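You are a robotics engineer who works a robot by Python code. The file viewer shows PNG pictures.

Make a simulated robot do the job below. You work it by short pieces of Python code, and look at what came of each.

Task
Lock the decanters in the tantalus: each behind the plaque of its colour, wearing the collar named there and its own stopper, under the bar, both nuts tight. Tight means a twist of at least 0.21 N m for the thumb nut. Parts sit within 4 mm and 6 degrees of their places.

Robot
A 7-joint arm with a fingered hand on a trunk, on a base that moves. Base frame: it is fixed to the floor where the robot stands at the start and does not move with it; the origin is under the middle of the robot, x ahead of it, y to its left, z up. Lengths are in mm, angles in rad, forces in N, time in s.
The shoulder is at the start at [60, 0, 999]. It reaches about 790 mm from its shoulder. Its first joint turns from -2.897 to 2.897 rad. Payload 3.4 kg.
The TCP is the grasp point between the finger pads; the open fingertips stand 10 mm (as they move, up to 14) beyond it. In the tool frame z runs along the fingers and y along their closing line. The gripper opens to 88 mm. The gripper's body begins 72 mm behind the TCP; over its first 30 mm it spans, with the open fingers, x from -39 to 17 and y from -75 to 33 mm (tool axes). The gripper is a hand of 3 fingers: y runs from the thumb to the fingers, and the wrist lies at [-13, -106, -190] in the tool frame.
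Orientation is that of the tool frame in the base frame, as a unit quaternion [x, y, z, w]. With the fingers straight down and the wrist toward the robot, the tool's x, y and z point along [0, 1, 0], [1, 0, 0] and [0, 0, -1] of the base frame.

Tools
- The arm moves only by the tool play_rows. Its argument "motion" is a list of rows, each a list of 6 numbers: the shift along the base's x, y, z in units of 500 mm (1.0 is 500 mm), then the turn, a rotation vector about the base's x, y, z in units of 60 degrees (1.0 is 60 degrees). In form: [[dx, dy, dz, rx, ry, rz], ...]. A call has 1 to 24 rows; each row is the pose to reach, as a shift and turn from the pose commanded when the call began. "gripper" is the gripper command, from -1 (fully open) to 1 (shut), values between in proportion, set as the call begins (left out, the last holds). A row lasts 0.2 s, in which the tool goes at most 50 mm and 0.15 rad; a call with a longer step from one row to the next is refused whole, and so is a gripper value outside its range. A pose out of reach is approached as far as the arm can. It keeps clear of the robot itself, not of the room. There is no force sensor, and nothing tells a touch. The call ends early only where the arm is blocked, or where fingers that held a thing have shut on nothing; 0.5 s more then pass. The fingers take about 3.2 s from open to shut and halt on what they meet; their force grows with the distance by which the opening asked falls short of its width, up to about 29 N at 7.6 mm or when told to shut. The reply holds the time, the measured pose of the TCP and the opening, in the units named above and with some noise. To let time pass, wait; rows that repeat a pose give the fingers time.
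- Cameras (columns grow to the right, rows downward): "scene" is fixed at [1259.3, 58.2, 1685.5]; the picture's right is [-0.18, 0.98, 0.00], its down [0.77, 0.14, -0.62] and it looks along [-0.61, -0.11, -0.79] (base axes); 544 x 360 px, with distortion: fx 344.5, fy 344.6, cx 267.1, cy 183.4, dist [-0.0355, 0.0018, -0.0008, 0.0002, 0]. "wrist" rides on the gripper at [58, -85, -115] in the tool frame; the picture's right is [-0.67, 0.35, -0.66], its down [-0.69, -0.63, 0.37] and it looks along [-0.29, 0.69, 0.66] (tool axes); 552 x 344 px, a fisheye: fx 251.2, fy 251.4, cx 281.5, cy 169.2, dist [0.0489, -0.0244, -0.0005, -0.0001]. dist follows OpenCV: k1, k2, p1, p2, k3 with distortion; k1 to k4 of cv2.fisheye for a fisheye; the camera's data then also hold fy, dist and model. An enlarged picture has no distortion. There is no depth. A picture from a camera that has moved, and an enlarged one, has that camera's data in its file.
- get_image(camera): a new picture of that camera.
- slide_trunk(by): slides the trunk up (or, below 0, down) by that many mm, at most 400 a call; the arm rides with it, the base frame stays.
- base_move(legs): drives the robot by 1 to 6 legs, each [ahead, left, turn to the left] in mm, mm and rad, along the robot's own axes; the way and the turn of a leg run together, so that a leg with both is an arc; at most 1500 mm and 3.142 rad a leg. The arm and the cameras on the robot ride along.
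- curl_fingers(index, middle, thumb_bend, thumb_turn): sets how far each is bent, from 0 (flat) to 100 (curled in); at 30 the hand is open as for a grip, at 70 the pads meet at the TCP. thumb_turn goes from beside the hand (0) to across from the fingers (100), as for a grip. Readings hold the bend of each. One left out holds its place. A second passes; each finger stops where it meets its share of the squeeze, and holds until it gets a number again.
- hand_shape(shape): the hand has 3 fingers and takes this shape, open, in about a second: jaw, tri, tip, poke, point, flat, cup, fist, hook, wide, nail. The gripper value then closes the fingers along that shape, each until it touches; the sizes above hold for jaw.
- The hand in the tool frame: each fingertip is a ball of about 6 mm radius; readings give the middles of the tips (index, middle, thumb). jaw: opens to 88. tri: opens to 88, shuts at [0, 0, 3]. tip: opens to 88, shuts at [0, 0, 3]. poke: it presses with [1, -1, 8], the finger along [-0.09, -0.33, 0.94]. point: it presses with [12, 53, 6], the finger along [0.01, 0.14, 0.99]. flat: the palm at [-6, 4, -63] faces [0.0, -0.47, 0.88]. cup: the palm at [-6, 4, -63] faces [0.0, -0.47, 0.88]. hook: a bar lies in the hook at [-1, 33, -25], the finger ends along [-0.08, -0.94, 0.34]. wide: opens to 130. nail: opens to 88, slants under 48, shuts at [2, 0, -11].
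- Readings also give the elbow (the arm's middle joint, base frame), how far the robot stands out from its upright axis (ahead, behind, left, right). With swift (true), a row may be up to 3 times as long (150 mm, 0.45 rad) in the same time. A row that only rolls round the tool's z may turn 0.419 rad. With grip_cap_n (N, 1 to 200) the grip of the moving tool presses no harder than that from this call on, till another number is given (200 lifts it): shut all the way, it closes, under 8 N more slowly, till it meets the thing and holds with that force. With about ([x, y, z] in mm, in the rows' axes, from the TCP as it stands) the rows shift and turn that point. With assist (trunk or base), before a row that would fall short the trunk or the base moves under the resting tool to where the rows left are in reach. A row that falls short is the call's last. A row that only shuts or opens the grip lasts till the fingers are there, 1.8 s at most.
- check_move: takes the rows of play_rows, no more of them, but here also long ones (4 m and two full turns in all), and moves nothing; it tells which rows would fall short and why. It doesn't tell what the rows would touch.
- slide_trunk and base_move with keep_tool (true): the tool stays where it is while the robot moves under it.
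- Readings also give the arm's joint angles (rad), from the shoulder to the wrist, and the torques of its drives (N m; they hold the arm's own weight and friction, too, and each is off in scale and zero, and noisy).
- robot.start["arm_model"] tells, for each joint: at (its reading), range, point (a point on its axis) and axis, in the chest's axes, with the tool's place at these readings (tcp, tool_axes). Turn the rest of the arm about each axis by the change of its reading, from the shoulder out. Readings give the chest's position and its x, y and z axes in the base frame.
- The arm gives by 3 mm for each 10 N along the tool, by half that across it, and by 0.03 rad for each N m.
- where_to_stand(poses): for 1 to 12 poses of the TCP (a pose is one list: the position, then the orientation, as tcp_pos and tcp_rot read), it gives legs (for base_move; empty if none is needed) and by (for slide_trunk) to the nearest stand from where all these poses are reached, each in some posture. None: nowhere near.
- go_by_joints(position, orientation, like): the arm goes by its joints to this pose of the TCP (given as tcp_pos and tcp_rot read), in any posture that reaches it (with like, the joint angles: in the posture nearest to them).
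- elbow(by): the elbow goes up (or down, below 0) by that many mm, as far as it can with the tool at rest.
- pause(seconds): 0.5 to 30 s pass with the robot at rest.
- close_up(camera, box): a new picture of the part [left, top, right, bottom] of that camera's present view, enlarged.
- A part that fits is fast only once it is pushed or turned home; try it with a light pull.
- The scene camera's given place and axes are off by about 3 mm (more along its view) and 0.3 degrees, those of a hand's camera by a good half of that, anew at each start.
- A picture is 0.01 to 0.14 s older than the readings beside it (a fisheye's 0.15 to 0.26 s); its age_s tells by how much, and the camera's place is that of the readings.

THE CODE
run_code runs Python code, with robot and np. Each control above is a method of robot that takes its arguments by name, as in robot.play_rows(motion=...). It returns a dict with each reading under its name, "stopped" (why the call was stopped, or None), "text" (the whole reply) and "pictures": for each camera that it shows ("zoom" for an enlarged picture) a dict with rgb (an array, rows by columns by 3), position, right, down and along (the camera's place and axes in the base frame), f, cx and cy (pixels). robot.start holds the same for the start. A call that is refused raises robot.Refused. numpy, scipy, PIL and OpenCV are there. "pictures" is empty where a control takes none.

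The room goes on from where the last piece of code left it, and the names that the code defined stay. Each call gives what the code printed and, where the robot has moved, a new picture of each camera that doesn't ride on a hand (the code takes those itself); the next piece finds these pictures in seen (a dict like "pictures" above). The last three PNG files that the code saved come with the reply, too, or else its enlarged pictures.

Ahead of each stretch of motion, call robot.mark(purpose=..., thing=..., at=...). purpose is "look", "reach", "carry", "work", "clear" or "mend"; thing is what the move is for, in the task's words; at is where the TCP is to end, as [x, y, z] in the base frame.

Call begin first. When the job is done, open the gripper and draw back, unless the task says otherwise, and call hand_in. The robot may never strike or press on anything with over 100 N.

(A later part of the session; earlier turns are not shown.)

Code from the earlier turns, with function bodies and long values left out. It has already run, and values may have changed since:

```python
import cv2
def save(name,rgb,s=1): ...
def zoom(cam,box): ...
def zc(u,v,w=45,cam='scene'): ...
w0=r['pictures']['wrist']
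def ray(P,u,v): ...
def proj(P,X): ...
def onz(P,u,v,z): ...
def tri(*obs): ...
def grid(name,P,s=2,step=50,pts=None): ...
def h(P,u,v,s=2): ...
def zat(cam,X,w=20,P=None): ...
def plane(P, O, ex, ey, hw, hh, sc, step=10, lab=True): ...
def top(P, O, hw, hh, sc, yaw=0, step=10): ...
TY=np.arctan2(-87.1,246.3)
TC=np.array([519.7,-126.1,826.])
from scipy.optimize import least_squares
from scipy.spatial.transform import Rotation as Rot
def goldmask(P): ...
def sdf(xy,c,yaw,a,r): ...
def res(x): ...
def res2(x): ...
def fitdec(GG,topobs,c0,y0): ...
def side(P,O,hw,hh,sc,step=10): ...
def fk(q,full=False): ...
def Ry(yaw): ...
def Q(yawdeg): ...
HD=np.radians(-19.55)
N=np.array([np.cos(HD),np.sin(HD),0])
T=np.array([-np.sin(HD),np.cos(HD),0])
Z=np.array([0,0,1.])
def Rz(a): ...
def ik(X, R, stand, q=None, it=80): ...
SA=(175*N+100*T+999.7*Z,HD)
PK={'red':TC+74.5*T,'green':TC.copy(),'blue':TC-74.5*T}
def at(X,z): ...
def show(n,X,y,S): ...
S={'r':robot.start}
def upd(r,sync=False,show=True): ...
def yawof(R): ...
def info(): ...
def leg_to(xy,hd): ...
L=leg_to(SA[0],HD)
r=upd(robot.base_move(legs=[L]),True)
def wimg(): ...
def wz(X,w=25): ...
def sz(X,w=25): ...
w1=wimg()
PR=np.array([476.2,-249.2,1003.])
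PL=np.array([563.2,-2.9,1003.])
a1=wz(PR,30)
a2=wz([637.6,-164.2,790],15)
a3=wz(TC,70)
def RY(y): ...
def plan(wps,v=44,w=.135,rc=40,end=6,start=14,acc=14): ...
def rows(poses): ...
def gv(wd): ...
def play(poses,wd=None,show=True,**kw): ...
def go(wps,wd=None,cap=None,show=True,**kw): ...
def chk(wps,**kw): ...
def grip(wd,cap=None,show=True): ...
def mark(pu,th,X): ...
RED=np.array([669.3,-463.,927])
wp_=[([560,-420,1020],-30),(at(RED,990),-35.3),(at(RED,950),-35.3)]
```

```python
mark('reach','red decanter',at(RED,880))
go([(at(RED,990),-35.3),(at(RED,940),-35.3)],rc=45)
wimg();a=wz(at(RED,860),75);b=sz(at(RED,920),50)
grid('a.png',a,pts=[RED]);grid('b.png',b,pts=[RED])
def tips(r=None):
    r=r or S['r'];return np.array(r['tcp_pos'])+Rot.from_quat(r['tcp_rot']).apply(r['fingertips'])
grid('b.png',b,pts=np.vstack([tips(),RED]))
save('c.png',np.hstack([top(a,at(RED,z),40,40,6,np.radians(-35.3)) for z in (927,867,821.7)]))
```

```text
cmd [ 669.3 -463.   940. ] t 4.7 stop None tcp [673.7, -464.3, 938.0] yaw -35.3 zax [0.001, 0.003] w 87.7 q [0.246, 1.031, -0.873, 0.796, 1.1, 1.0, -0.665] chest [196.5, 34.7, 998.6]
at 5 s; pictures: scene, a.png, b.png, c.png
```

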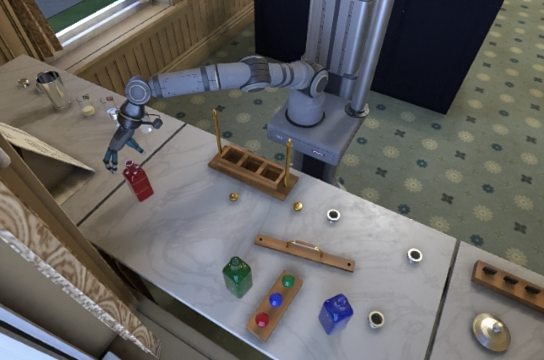

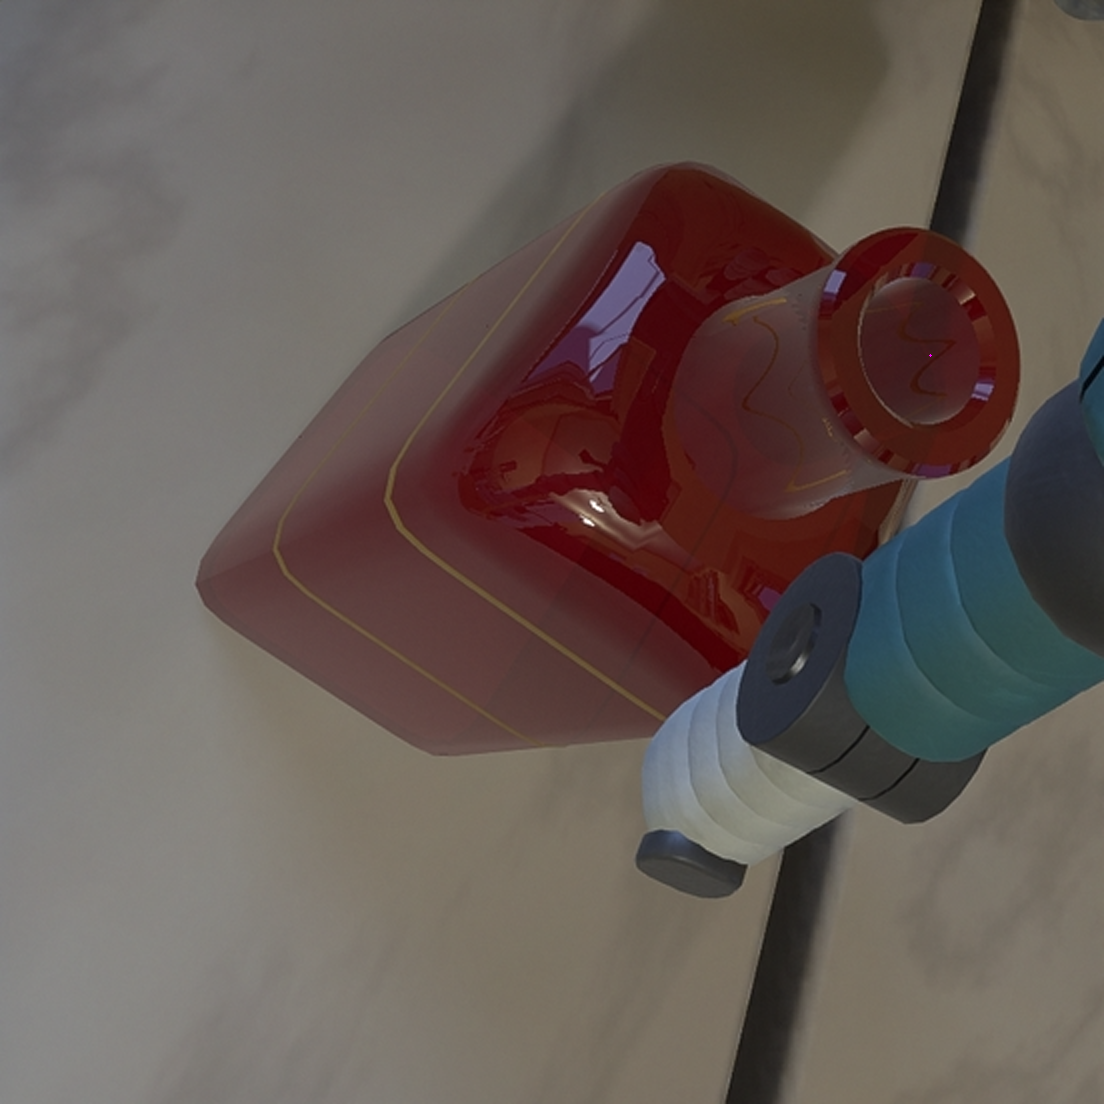

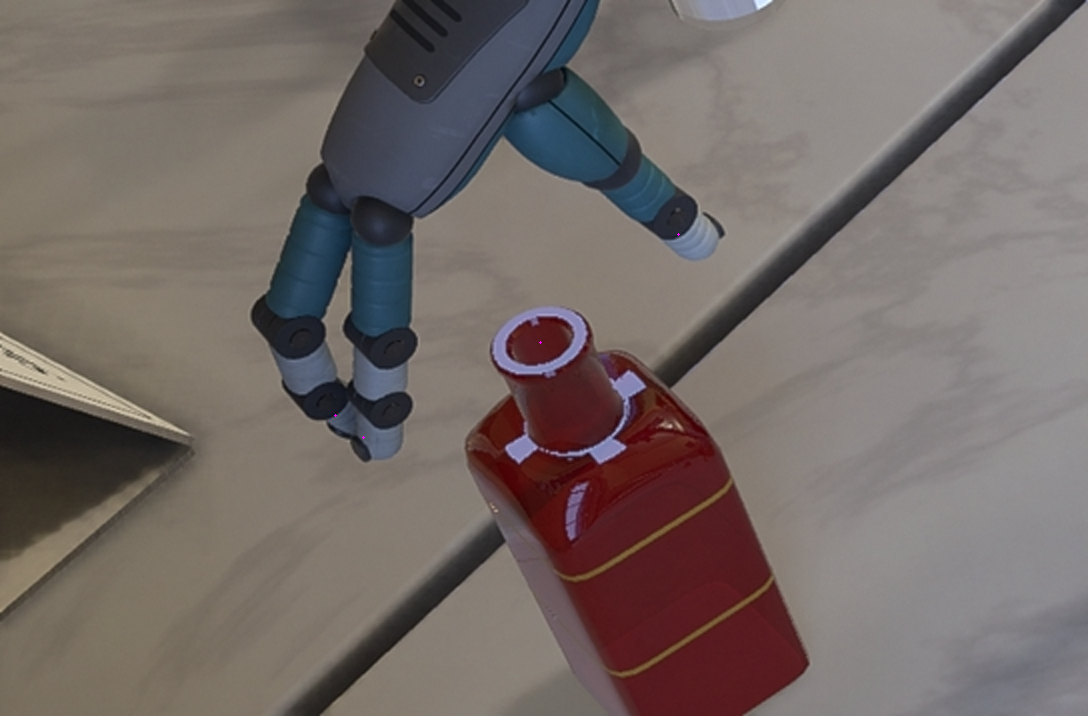

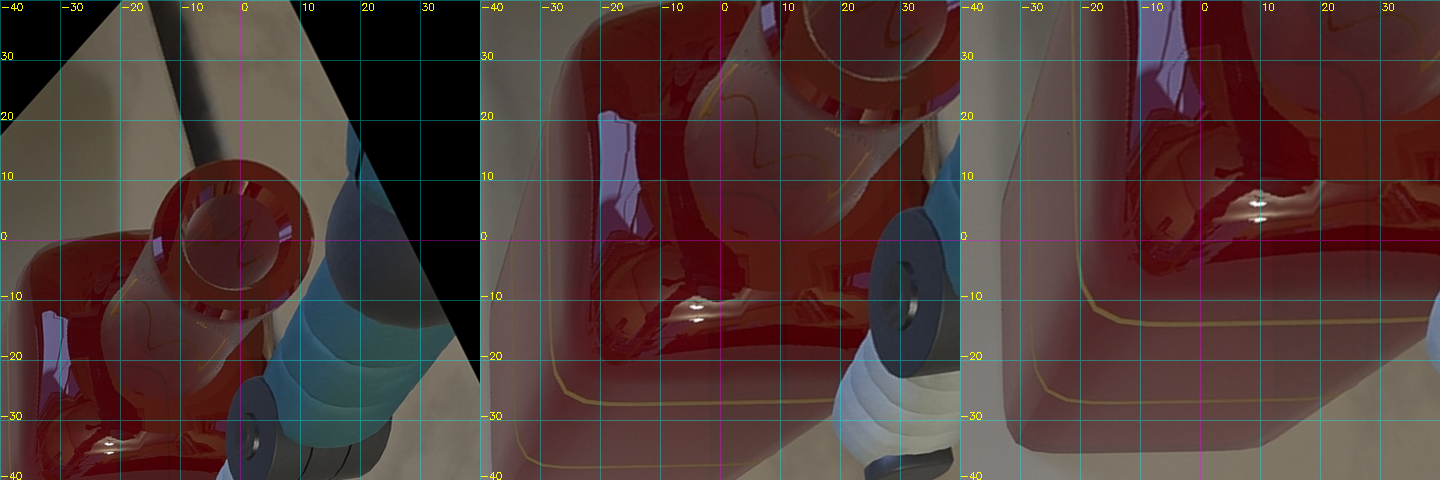

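```python
np.set_printoptions(precision=2)
def camR(P): return np.array([P['right'],P['down'],P['along']]).T
Rs=Rot.from_quat(robot.start['tcp_rot']).as_matrix()
RC=Rs.T@camR(w0);CP=Rs.T@(w0['position']-np.array(robot.start['tcp_pos']));print(RC.round(3).tolist(),CP)
R1=Rot.from_quat([0.816, 0.578, 0.0, 0.0]).as_matrix();print((R1.T@camR(w1)).round(3).tolist(),R1.T@(w1['position']-np.array([388.4, -305.5, 1032.0])))
def tcp_of(P):
    R=camR(P)@RC.T;return P['position']-R@CP,Rot.from_matrix(R)
for i in range(3):
    w=wimg();X,R=tcp_of(w);print(X,yawof(R),R.as_matrix()[:,2].round(4).tolist(),w['age_s'])
print(proj(b,tips())*2)
b2=sz(at(RED,940),28);grid('b.png',b2,pts=tips())
grid('a.png',w,pts=tips())
```

```text
[[-0.669, -0.686, -0.286], [0.349, -0.63, 0.694], [-0.657, 0.365, 0.66]] [  59.76  -86.44 -115.04]
[[-0.671, -0.686, -0.283], [0.348, -0.628, 0.696], [-0.655, 0.368, 0.66]] [  59.27  -84.34 -114.4 ]
[ 673.1  -464.85  939.11] -35.23536117335593 [0.0034, 0.0029, -1.0] 0.206
[ 673.1  -464.85  939.11] -35.23536117335593 [0.0034, 0.0029, -1.0] 0.206
[ 673.1  -464.85  939.11] -35.23536117335593 [0.0034, 0.0029, -1.0] 0.206
[[362.37 436.41]
 [334.86 414.82]
 [677.14 233.14]]
at 5 s; pictures: b.png, a.png
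```

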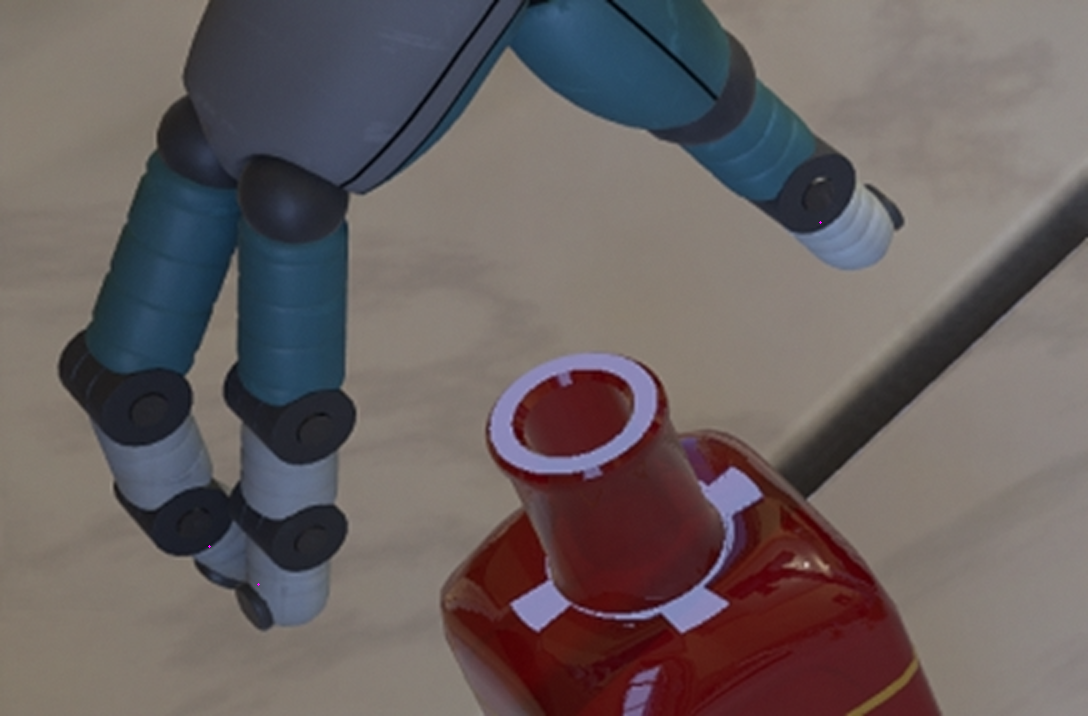

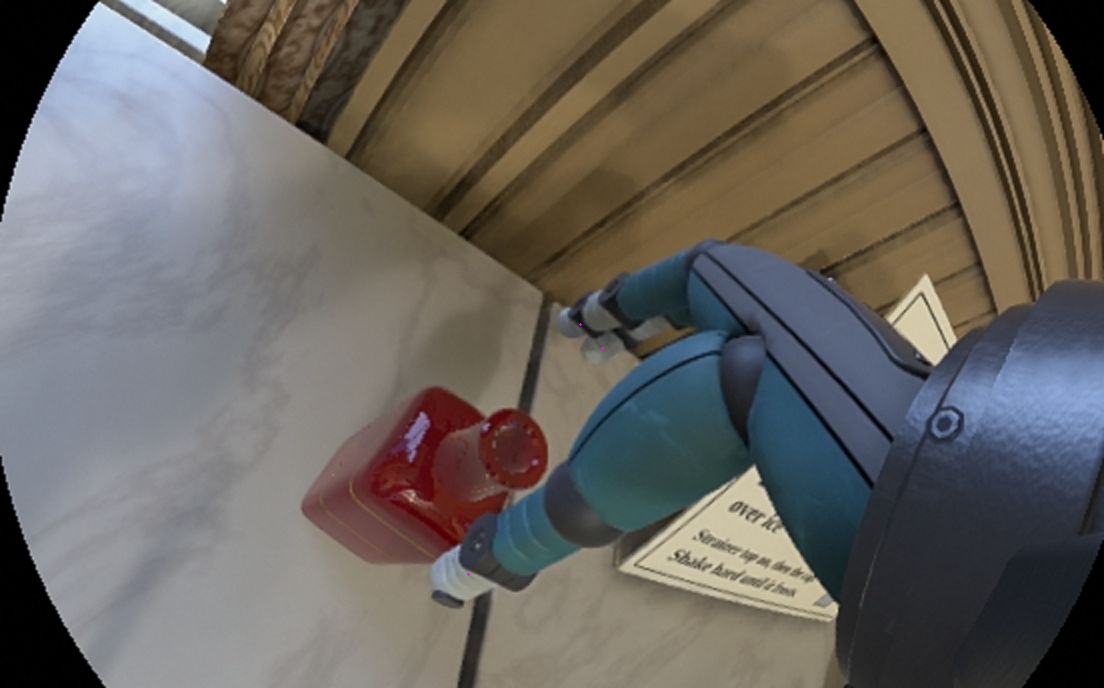

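```python
CP=np.array([58.3,-85.,-115.])
RC=Rot.from_matrix(np.array([Rs.T@camR(w0),R1.T@camR(w1)])).mean().as_matrix()
LOG=[]
def look(sync=False):
    w=wimg();X,R=tcp_of(w);r=S['r']
    LOG.append((S['p'].copy(),S['R'],np.array(r['tcp_pos']),Rot.from_quat(r['tcp_rot']),X,R))
    S['X'],S['XR']=X,R
    print('cam tcp',X,'yaw %.2f'%yawof(R),'zax',R.as_matrix()[:2,2].round(4).tolist(),'| cam-cmd',X-S['p'],'read-cam',r['tcp_pos']-X)
    if sync: S['p']=X.copy()
    return w
def tx(y): return RY(y).as_matrix()[:,0]
def ty(y): return RY(y).as_matrix()[:,1]
look(True)
g=at(RED,879)+tx(-34.8)*2.3
go([(g,-34.8)],wd=76,v=25)
look()
a=wz(at(RED,880),110);b=sz(at(RED,900),40)
grid('a.png',a,pts=tips());grid('b.png',b,pts=tips());print(S['r']['fingertips'])
```

```text
cam tcp [ 672.47 -462.97  939.18] yaw -35.28 zax [0.0014, 0.0019] | cam-cmd [ 3.17  0.03 -0.82] read-cam [ 1.23 -1.33 -1.18]
cmd [ 670.61 -461.11  879.  ] t 5.9 stop None tcp [669.0, -460.7, 880.7] yaw -34.8 zax [0.004, 0.005] w 77.4 q [0.202, 1.063, -0.846, 0.96, 1.196, 0.878, -0.813] chest [196.5, 34.7, 998.1]
cam tcp [ 669.04 -460.98  879.99] yaw -34.85 zax [0.0017, 0.0039] | cam-cmd [-1.58  0.13  0.99] read-cam [-0.04  0.28  0.71]
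[[5.1, 44.6, 2.6], [-8.7, 43.9, 2.4], [0.2, -43.4, 3.4]]
at 6 s; pictures: scene, a.png, b.png
```

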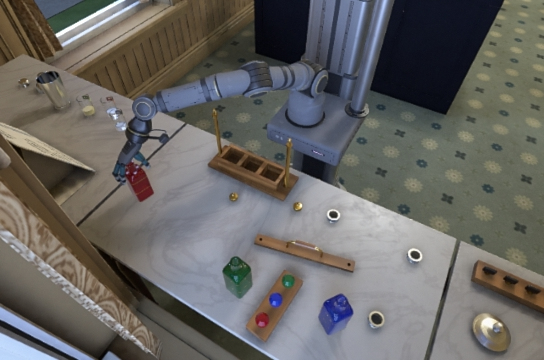

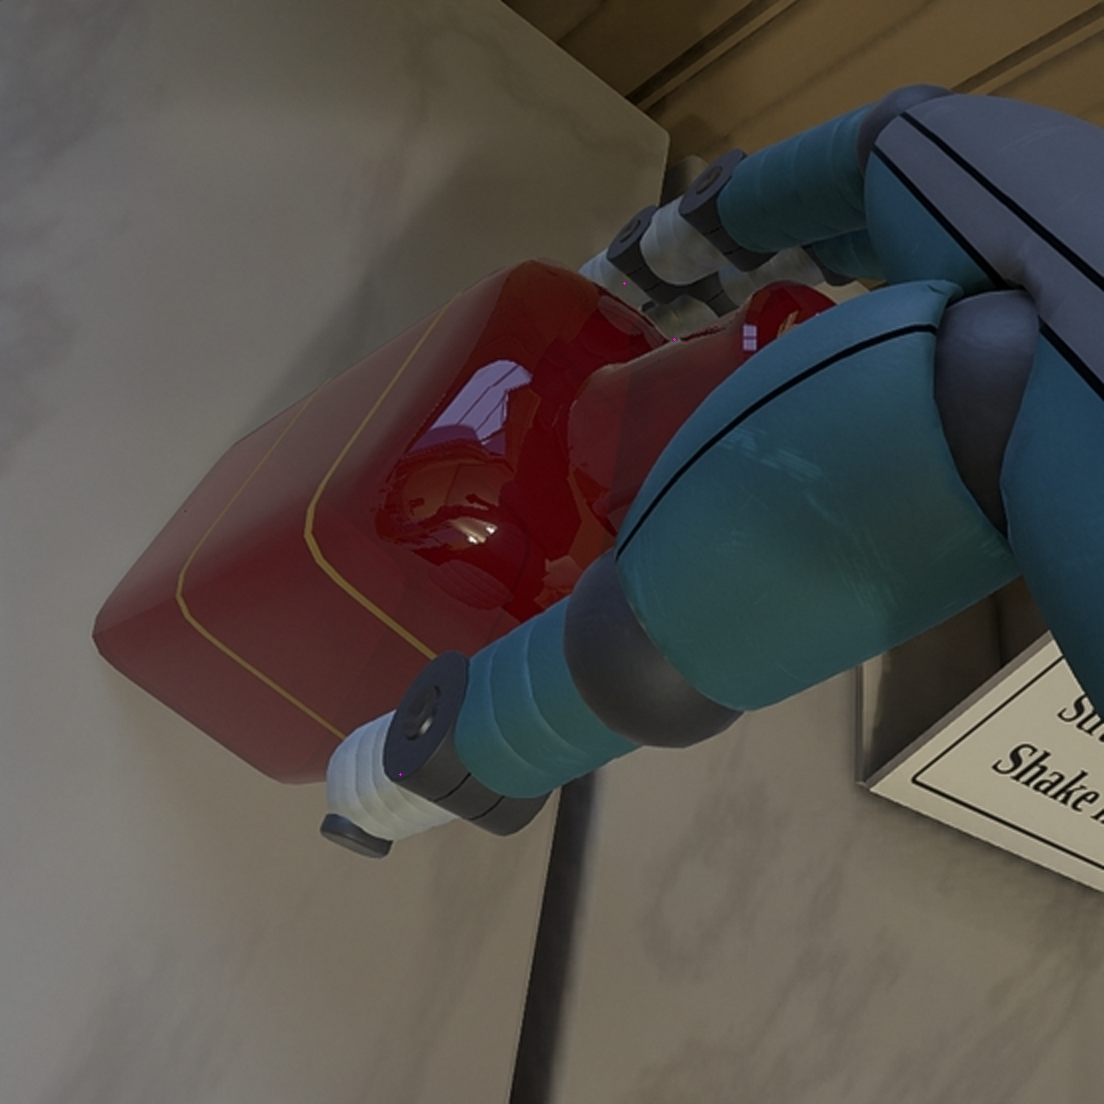

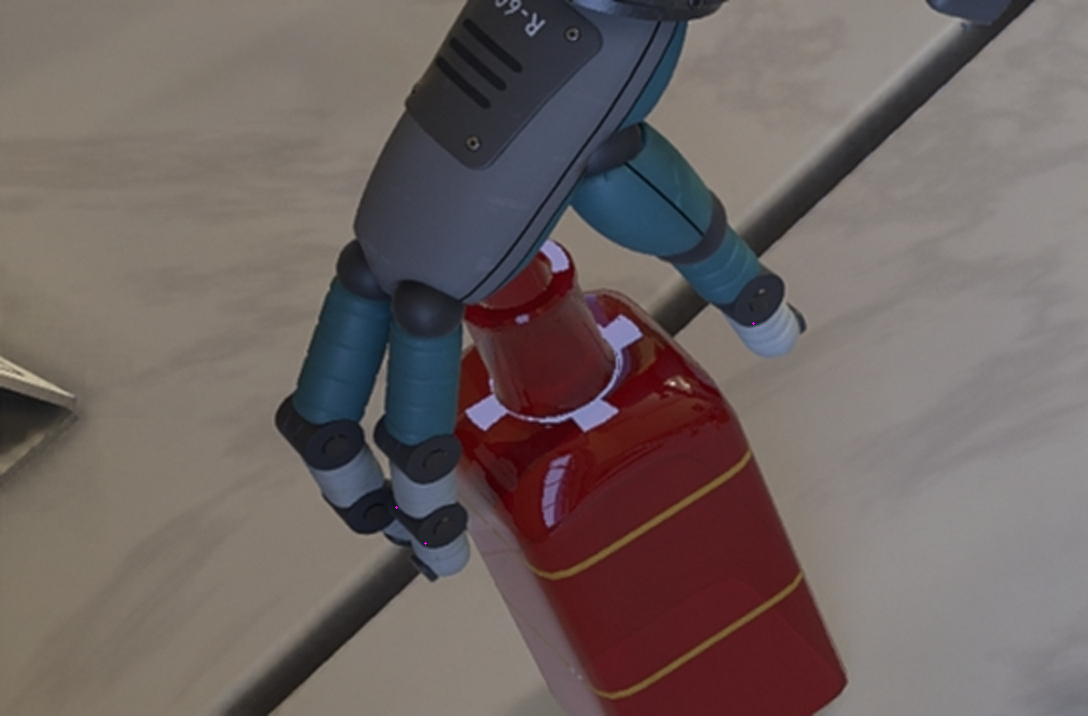

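```python
g=S['p']+[.8,-.3,-4]
r=play([(g,S['R']),(g,S['R'])],0)
print(r['fingertips'],r['bend'])
look()
a=wz(at(RED,880),110);b=sz(at(RED,870),45)
grid('a.png',a,pts=tips());grid('b.png',b,pts=tips())
```

```text
cmd [ 671.41 -461.41  875.  ] t 6.9 stop None tcp [672.3, -462.2, 875.7] yaw -34.8 zax [0.004, 0.005] w 57.5 q [0.206, 1.075, -0.841, 0.944, 1.197, 0.873, -0.808] chest [196.9, 33.7, 999.6]
[[5.0, 32.7, 3.1], [-9.1, 32.8, 3.3], [0.0, -35.9, 3.2]] [45.0, 46.0, 43.0, 99.0]
cam tcp [ 670.93 -460.79  875.14] yaw -34.80 zax [0.0017, 0.0043] | cam-cmd [-0.48  0.62  0.14] read-cam [ 1.37 -1.41  0.56]
at 7 s; pictures: scene, a.png, b.png
```

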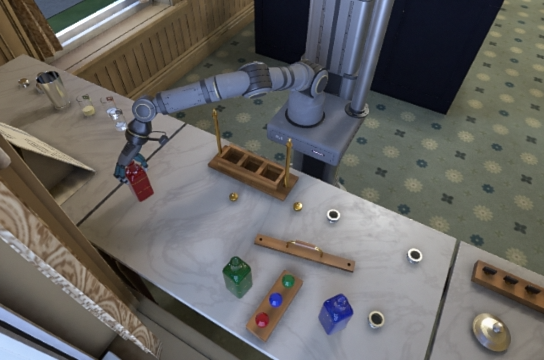

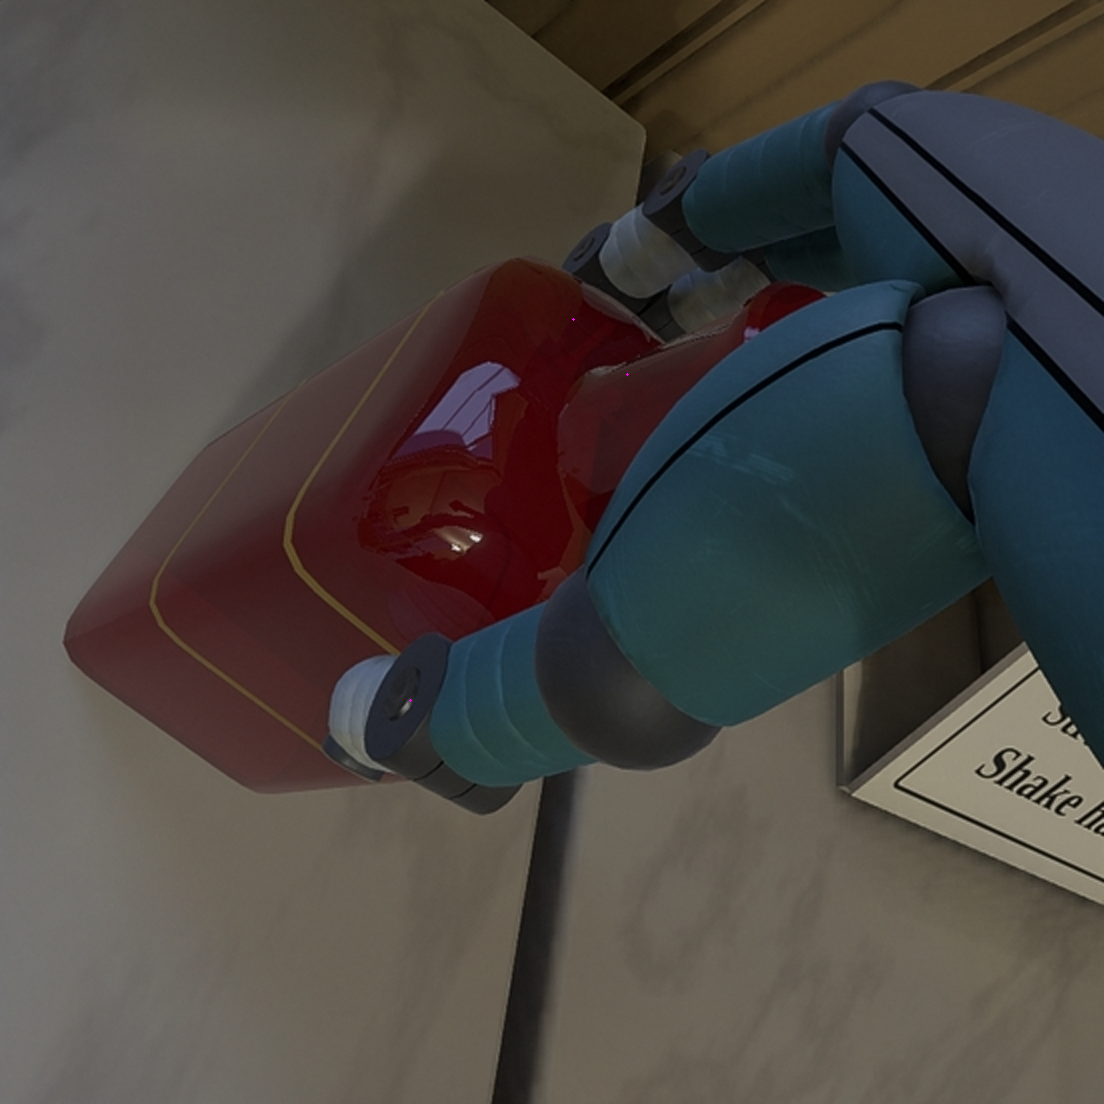

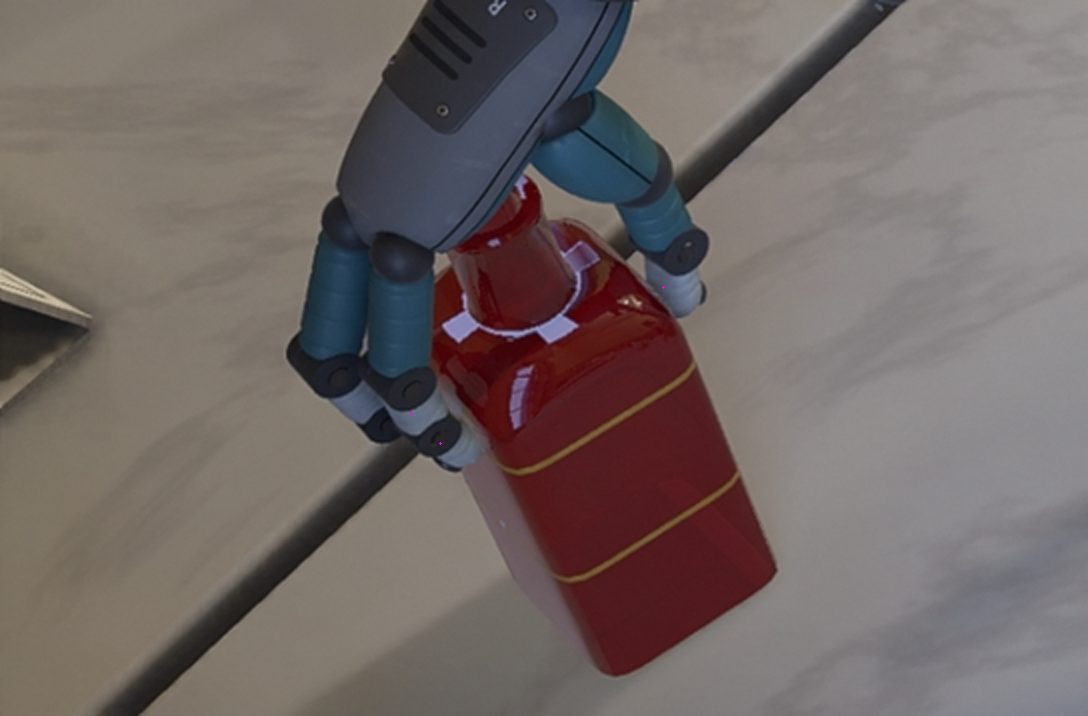

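```python
def nt(n,t,z): return n*N+t*T+z*Z
mark('carry','red decanter',at(PK['red'],888))
go([(at(S['p'],935),None),(nt(660,-175,955),-19.5)],rc=35,v=36,start=8,acc=10,end=10)
print(S['r']['fingertips'],S['r']['joint torques'])
look()
a=wz(S['p'],110);b=sz(S['p']-[0,0,20],50)
grid('a.png',a);grid('b.png',b)
print(leg_to(nt(225,350,0),HD))
```

```text
cmd [ 563.39 -385.77  955.  ] t 9.3 stop None tcp [564.1, -385.9, 955.4] yaw -19.3 zax [0.003, -0.005] w 41.4 q [0.052, 0.531, -0.904, 1.569, 1.096, 0.993, -1.326] chest [196.7, 33.7, 999.9]
[[4.9, 30.4, 2.8], [-10.1, 30.4, 2.9], [0.6, -30.5, 2.7]] [-0.24, -7.49, -3.15, -4.39, 0.59, 0.02, 0.1]
cam tcp [ 563.65 -385.24  954.75] yaw -19.36 zax [0.0007, -0.0014] | cam-cmd [ 0.26  0.53 -0.25] read-cam [ 0.45 -0.66  0.65]
[51.32796701414141, 246.89556612534176, -0.0022118687648914337]
at 9 s; pictures: scene, a.png, b.png
```

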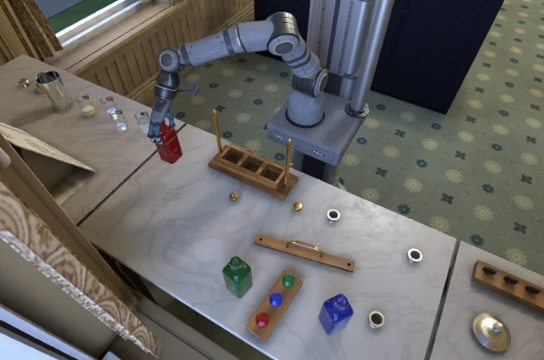

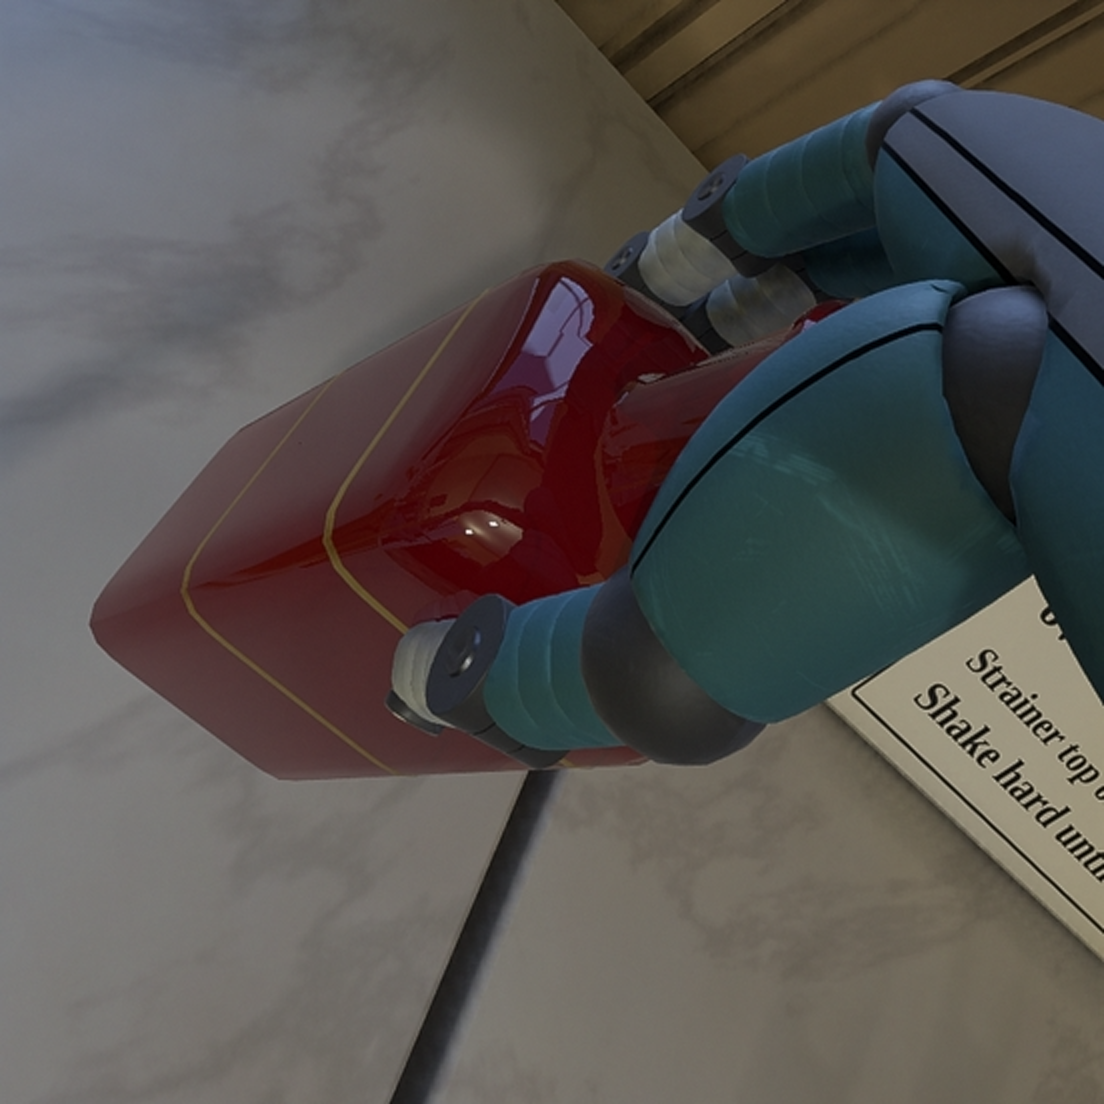

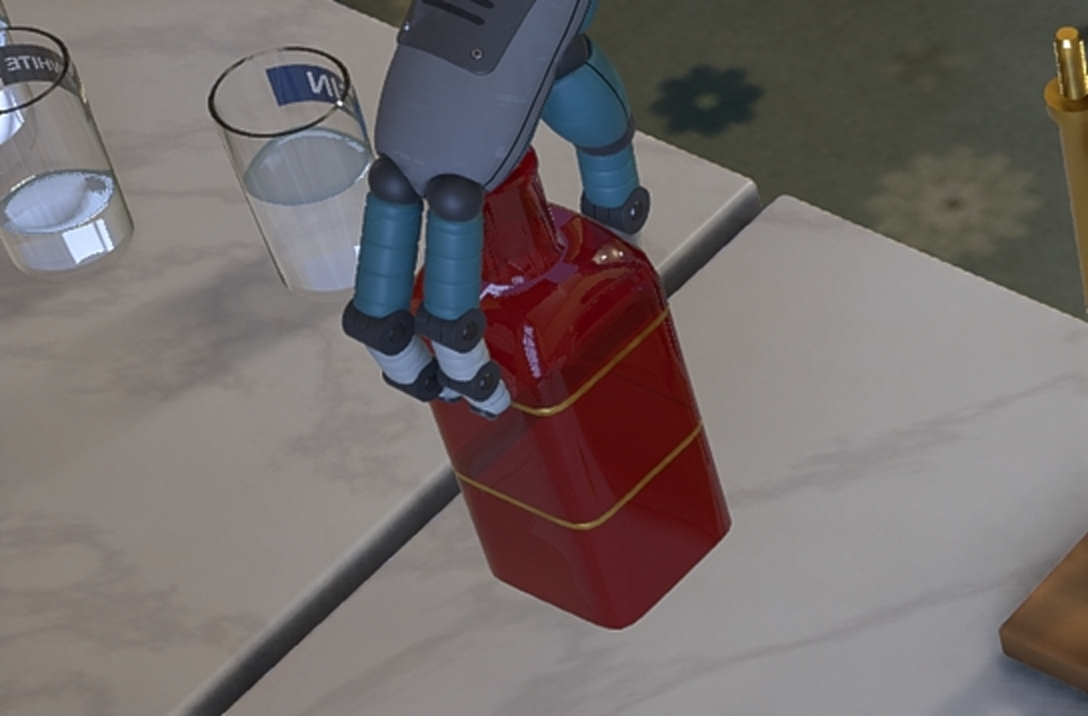

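```python
r=upd(robot.base_move(legs=[leg_to(nt(226,345,0),HD)]),True);print(r['robot x, y, heading'],r['fingertips'])
look(True);S['R']=S['XR']
print(S['p']@N,S['p']@T)
grid('a.png',S['w'],pts=[PR,PL,[637.6,-164.2,800],[638.8,43.9,800],[774.4,-47.4,789],[918.2,-79.1,927]])
chk([(at(PK['red'],950),-19.5),(at(PK['red'],888),-19.5)])
```

```text
t 11.3 stop None tcp [691.9, -177.6, 956.0] yaw -19.7 zax [0.001, -0.002] w 41.2 q [0.054, 0.532, -0.904, 1.567, 1.096, 0.995, -1.325] chest [328.1, 245.8, 998.0]
[328.9, 247.1, -0.346] [[4.9, 30.4, 2.8], [-10.0, 30.5, 4.4], [-2.0, -30.2, 3.4]]
cam tcp [ 692.49 -175.8   956.08] yaw -19.79 zax [0.0013, -0.0014] | cam-cmd [0.59 1.8  0.08] read-cam [-0.59 -1.8  -0.08]
711.390791254582 66.06480050140497
9 rows: every row is in reach
fingertips at the last pose, as now bent (base frame): [[574.0, -62.0, 885.0], [570.0, -77.0, 884.0], [515.0, -49.0, 885.0]]
at 11 s; pictures: scene, a.png
```

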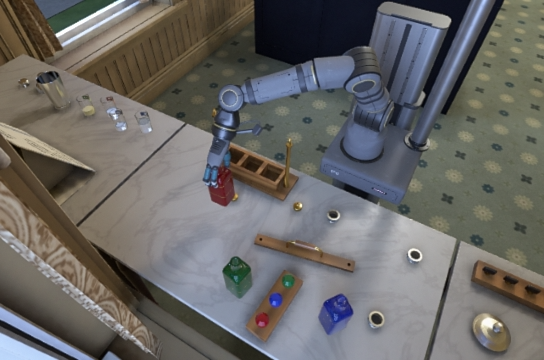

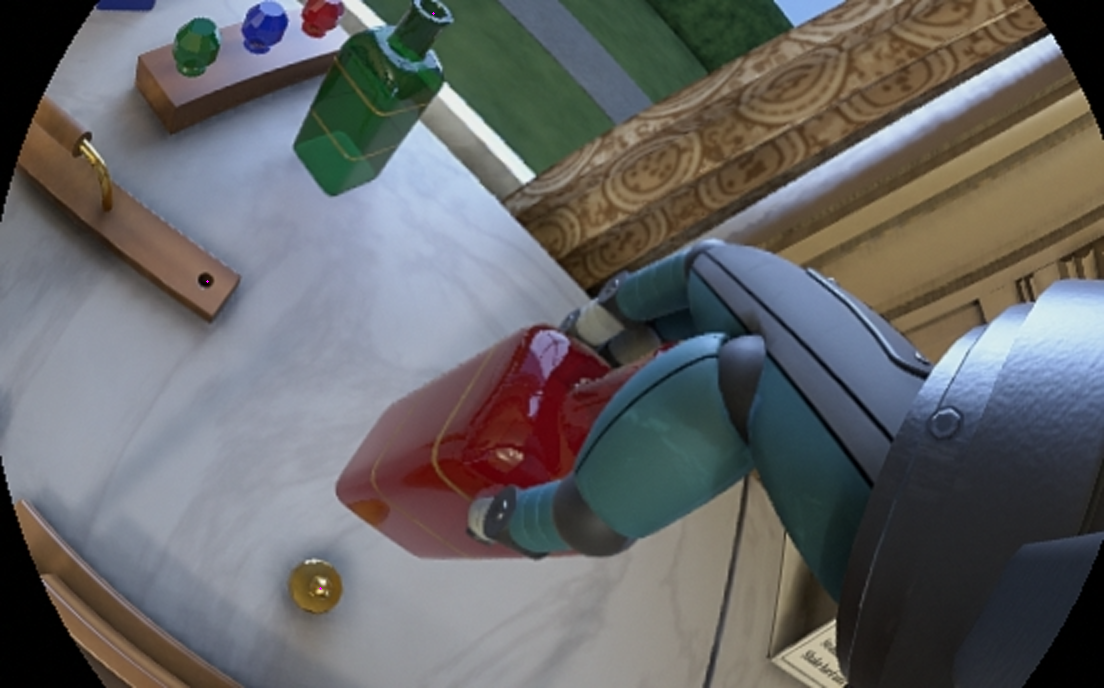

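```python
from scipy.ndimage import map_coordinates,gaussian_filter
def sq_pts(a=27.1,zs_=(89.1,43.7)):
    O=[]
    for z in zs_:
        for k in range(4):
            R=Rz(k*np.pi/2)
            for s in np.linspace(-17,17,12): O.append((R@[a,s,z],R@[1,0,0],R@[0,1,0]))
    return [np.array(x) for x in zip(*O)]
MP,MN,MT=sq_pts()
def fit_dec(pics,B,R,rng=(14,8,4),name='a.png'):
    B=np.array(B,float)
    for rg in rng:
        obs=[]
        for P in pics:
            im=np.asarray(P['rgb']).astype(float);Y=gaussian_filter(np.minimum(im[...,0],im[...,1]*1.15)-im[...,2]*.8,.7)
            X=R.apply(MP)+B;d=P['position']-X;vis=(R.apply(MN)*d).sum(1)/np.linalg.norm(d,axis=1)>.08
            uv=proj(P,X);t=proj(P,X+R.apply(MT))-uv;t/=np.linalg.norm(t,axis=1)[:,None];n=t[:,::-1]*[1,-1]
            ii=[];U=[]
            for i in np.where(vis)[0]:
                s=np.arange(-rg-4,rg+4.01,.25);q=uv[i]+s[:,None]*n[i]
                if q.min()<0 or q[:,0].max()>im.shape[1]-1 or q[:,1].max()>im.shape[0]-1: continue
                v=map_coordinates(Y,[q[:,1],q[:,0]],order=1);sc=v[16:-16]-np.maximum(v[:-32],v[32:]);j=sc.argmax()
                if sc[j]>7: ii.append(i);U.append(q[16+j])
            obs.append((P,np.array(ii,int),np.array(U).reshape(-1,2),n[ii]))
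        def rr(x):
            Rn=Rot.from_rotvec(x[3:]/60)*R
            return np.concatenate([((proj(P,Rn.apply(MP[ii])+B+x[:3])-U)*n).sum(1)*np.linalg.norm(P['position']-B)/P['f'] for P,ii,U,n in obs if len(ii)])
        s=least_squares(rr,np.zeros(6),loss='soft_l1',f_scale=.3);B=B+s.x[:3];R=Rot.from_rotvec(s.x[3:]/60)*R
    m=R.as_matrix()
    print('bottom',B,'yaw %.2f'%np.degrees(np.arctan2(m[1,0],m[0,0])),'tilt n,t deg',np.degrees([m[:,2]@N,m[:,2]@T]),'n',[len(o[1]) for o in obs],'med',np.median(np.abs(s.fun)).round(2))
    ims=[]
    for P,ii,U,n in obs:
        im=np.asarray(P['rgb']).astype(np.uint8).copy()
        for q in U: im[int(round(q[1])),int(round(q[0]))]=(0,255,255)
        ring=np.array([Rz(k*np.pi/2)@[19+8*np.cos(t),19+8*np.sin(t),0] for k in range(4) for t in np.linspace(0,np.pi/2,5)])
        cv2.polylines(im,[np.round(proj(P,R.apply(ring)+B)*16).astype(np.int32)],True,(255,255,255),1,cv2.LINE_AA,4)
        ims.append(np.pad(im,((0,552-im.shape[0]),(0,0),(0,0))))
    save(name,np.hstack(ims),1.4)
    return B,R
X=S['X'];a=wz(X-[0,0,40],80);b=sz(X-[0,0,45],42)
B,Rd=fit_dec([a,b],X-[0,0,97.5]-tx(-19.8)*2,Rot.from_rotvec([0,0,np.radians(-19.8)]))
print('bottom in tool',S['XR'].inv().apply(B-X))
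wst=wz([955,27,825],50);wbar=wz([785,40,800],70);wnut1=wz([637.6,-164.2,790],22);wgr=wz([918,-79,900],40)
grid('b.png',wst);grid('c.png',wbar)
```

```text
bottom [ 692.89 -176.35  856.23] yaw -18.04 tilt n,t deg [-0.28 -1.9 ] n [39, 38] med 0.08
bottom in tool [-0.3   0.4  99.85]
at 11 s; pictures: a.png, b.png, c.png
```

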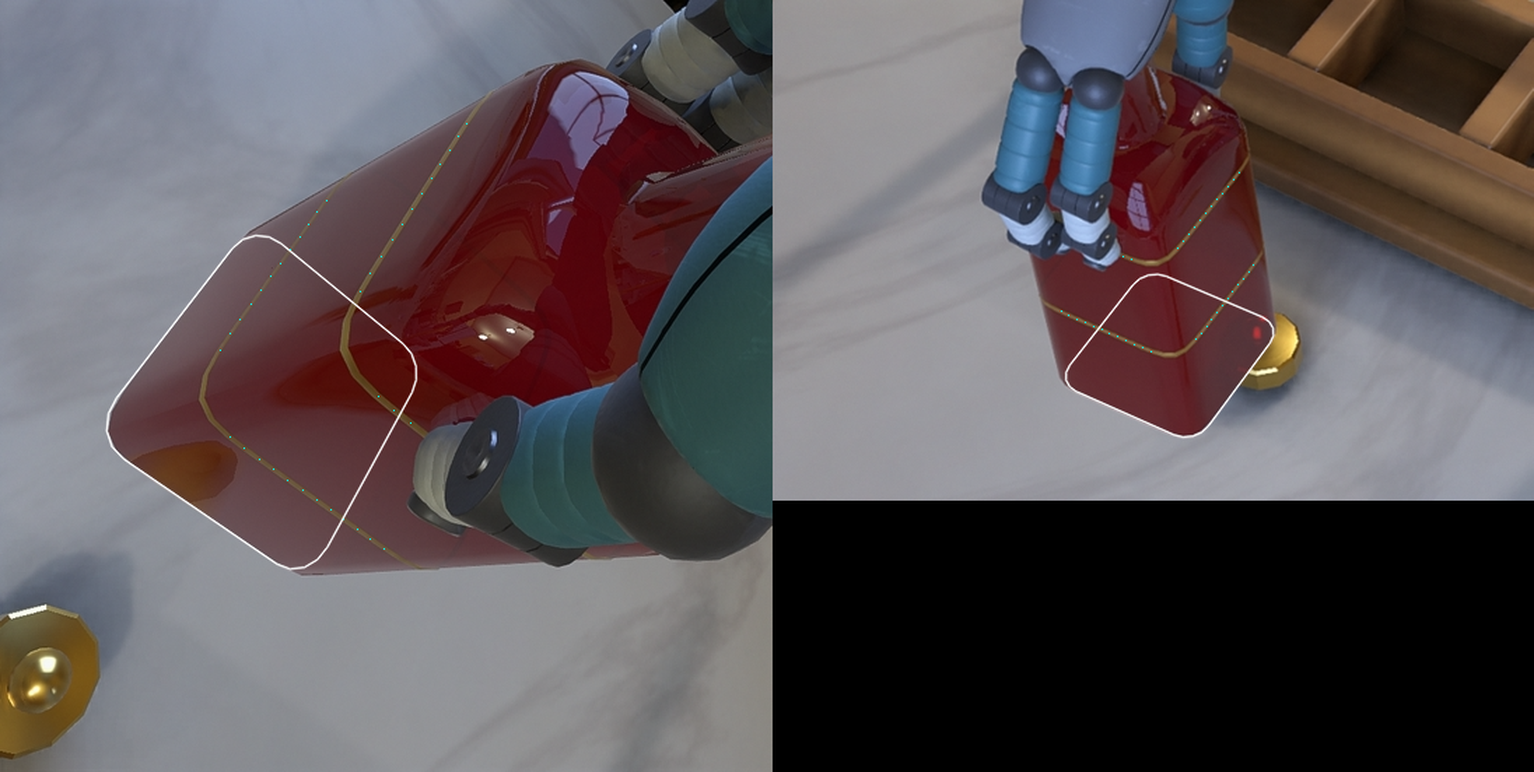

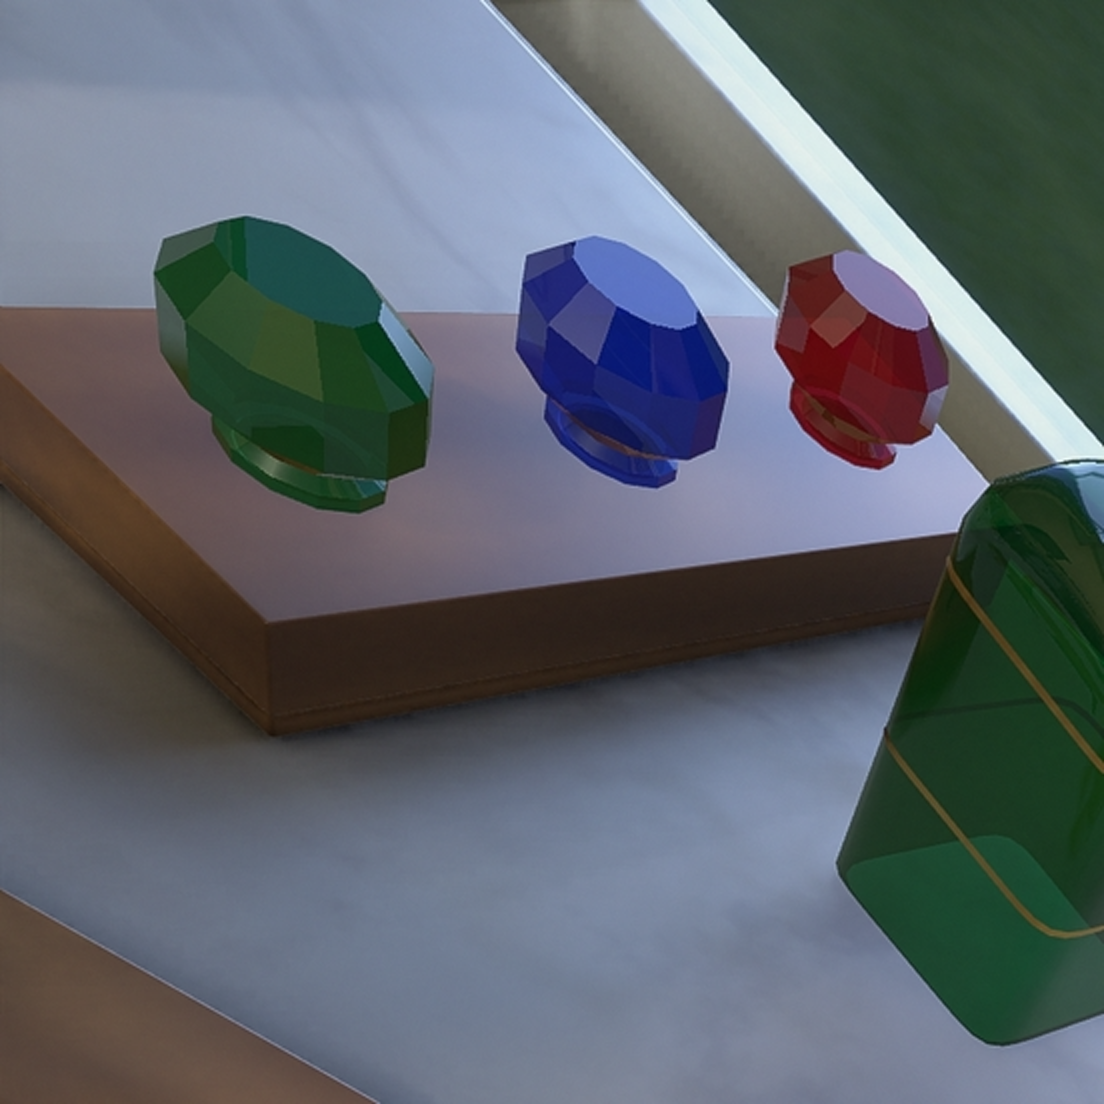

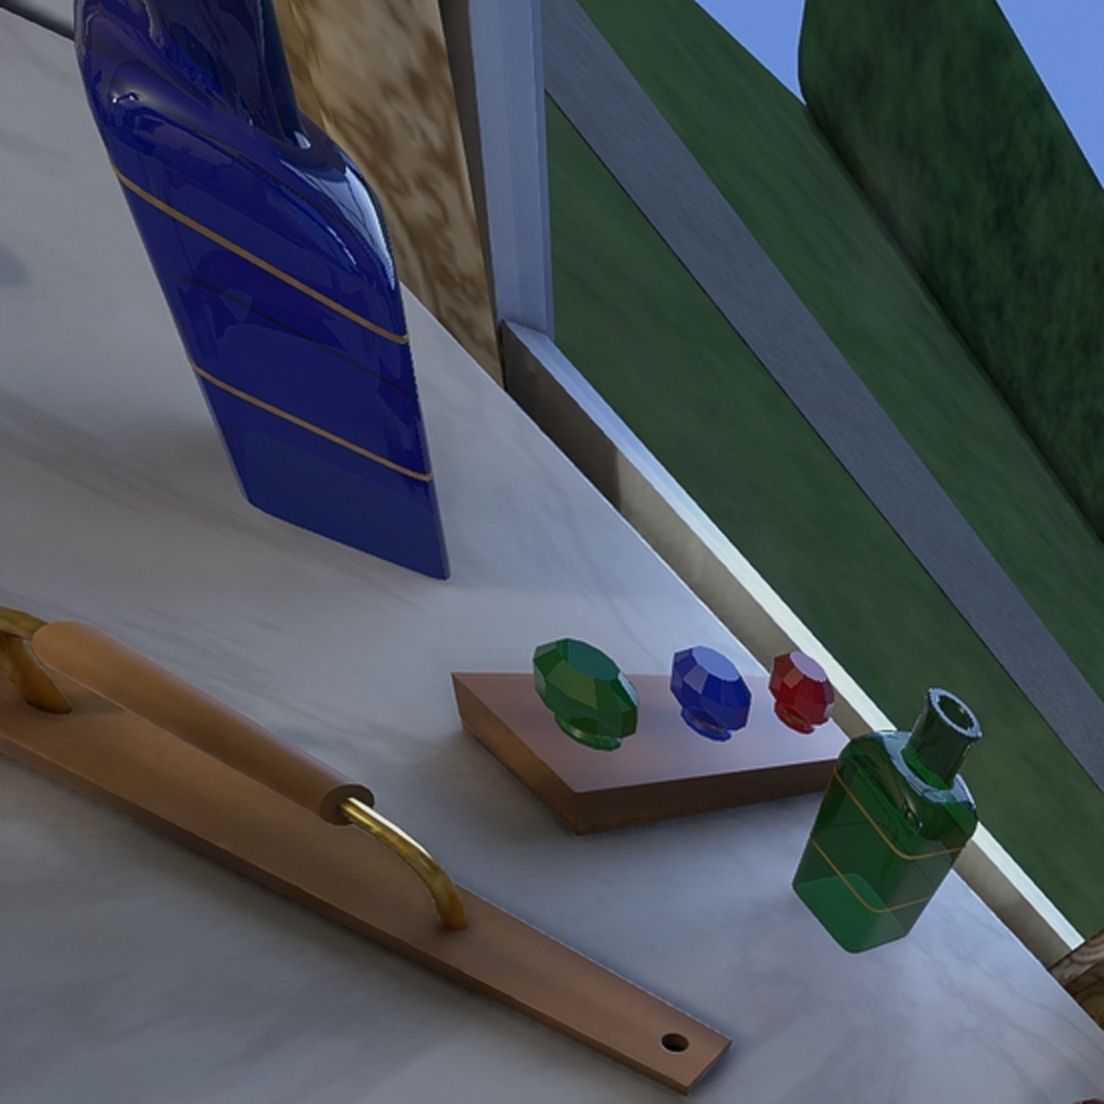

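```python
def hand_for(B,Rd,Bt,Rt):
    dR=Rt*Rd.inv()
    return np.array(Bt)+dR.apply(S['X']-B),dR*S['R']
RT=Rot.from_rotvec([0,0,TY])
Xt,Rt=hand_for(B,Rd,at(PK['red'],836),RT)
go([(Xt+[0,0,16],Rt),(Xt,Rt)],v=36,rc=14,start=10,acc=10)
def dec_check(B0,R0_,pk=None):
    look();X=S['X'];a=wz(X-[0,0,50],85);b=sz(X-[0,0,60],42)
    B,Rd=fit_dec([a,b],B0,R0_)
    print('bottom in tool',S['XR'].inv().apply(B-X))
    if pk is not None:
        print('off n,t',(B-pk)@N,(B-pk)@T)
        save('b.png',np.hstack([top(a,pk,55,55,5.5,TY),top(b,pk,55,55,5.5,TY)]))
    return B,Rd
B,Rd=dec_check(at(PK['red'],836),RT,PK['red'])
grid('c.png',S['w'],pts=[PL])
```

```text
cmd [545.88 -52.41 935.79] t 14.3 stop None tcp [544.1, -53.2, 936.9] yaw -21.1 zax [-0.016, -0.03] w 41.2 q [-0.019, -0.398, -0.888, 2.356, 0.271, 0.607, -1.077] chest [328.2, 246.1, 999.4]
cam tcp [543.8  -53.3  936.58] yaw -21.05 zax [-0.0166, -0.0303] | cam-cmd [-2.08 -0.88  0.79] read-cam [0.3  0.1  0.32]
bottom [542.97 -55.19 835.01] yaw -20.48 tilt n,t deg [ 0.51 -0.75] n [40, 36] med 0.28
bottom in tool [  1.42   0.38 101.57]
off n,t -1.796657467548002 0.11241117229599454
at 14 s; pictures: scene, a.png, b.png, c.png
```

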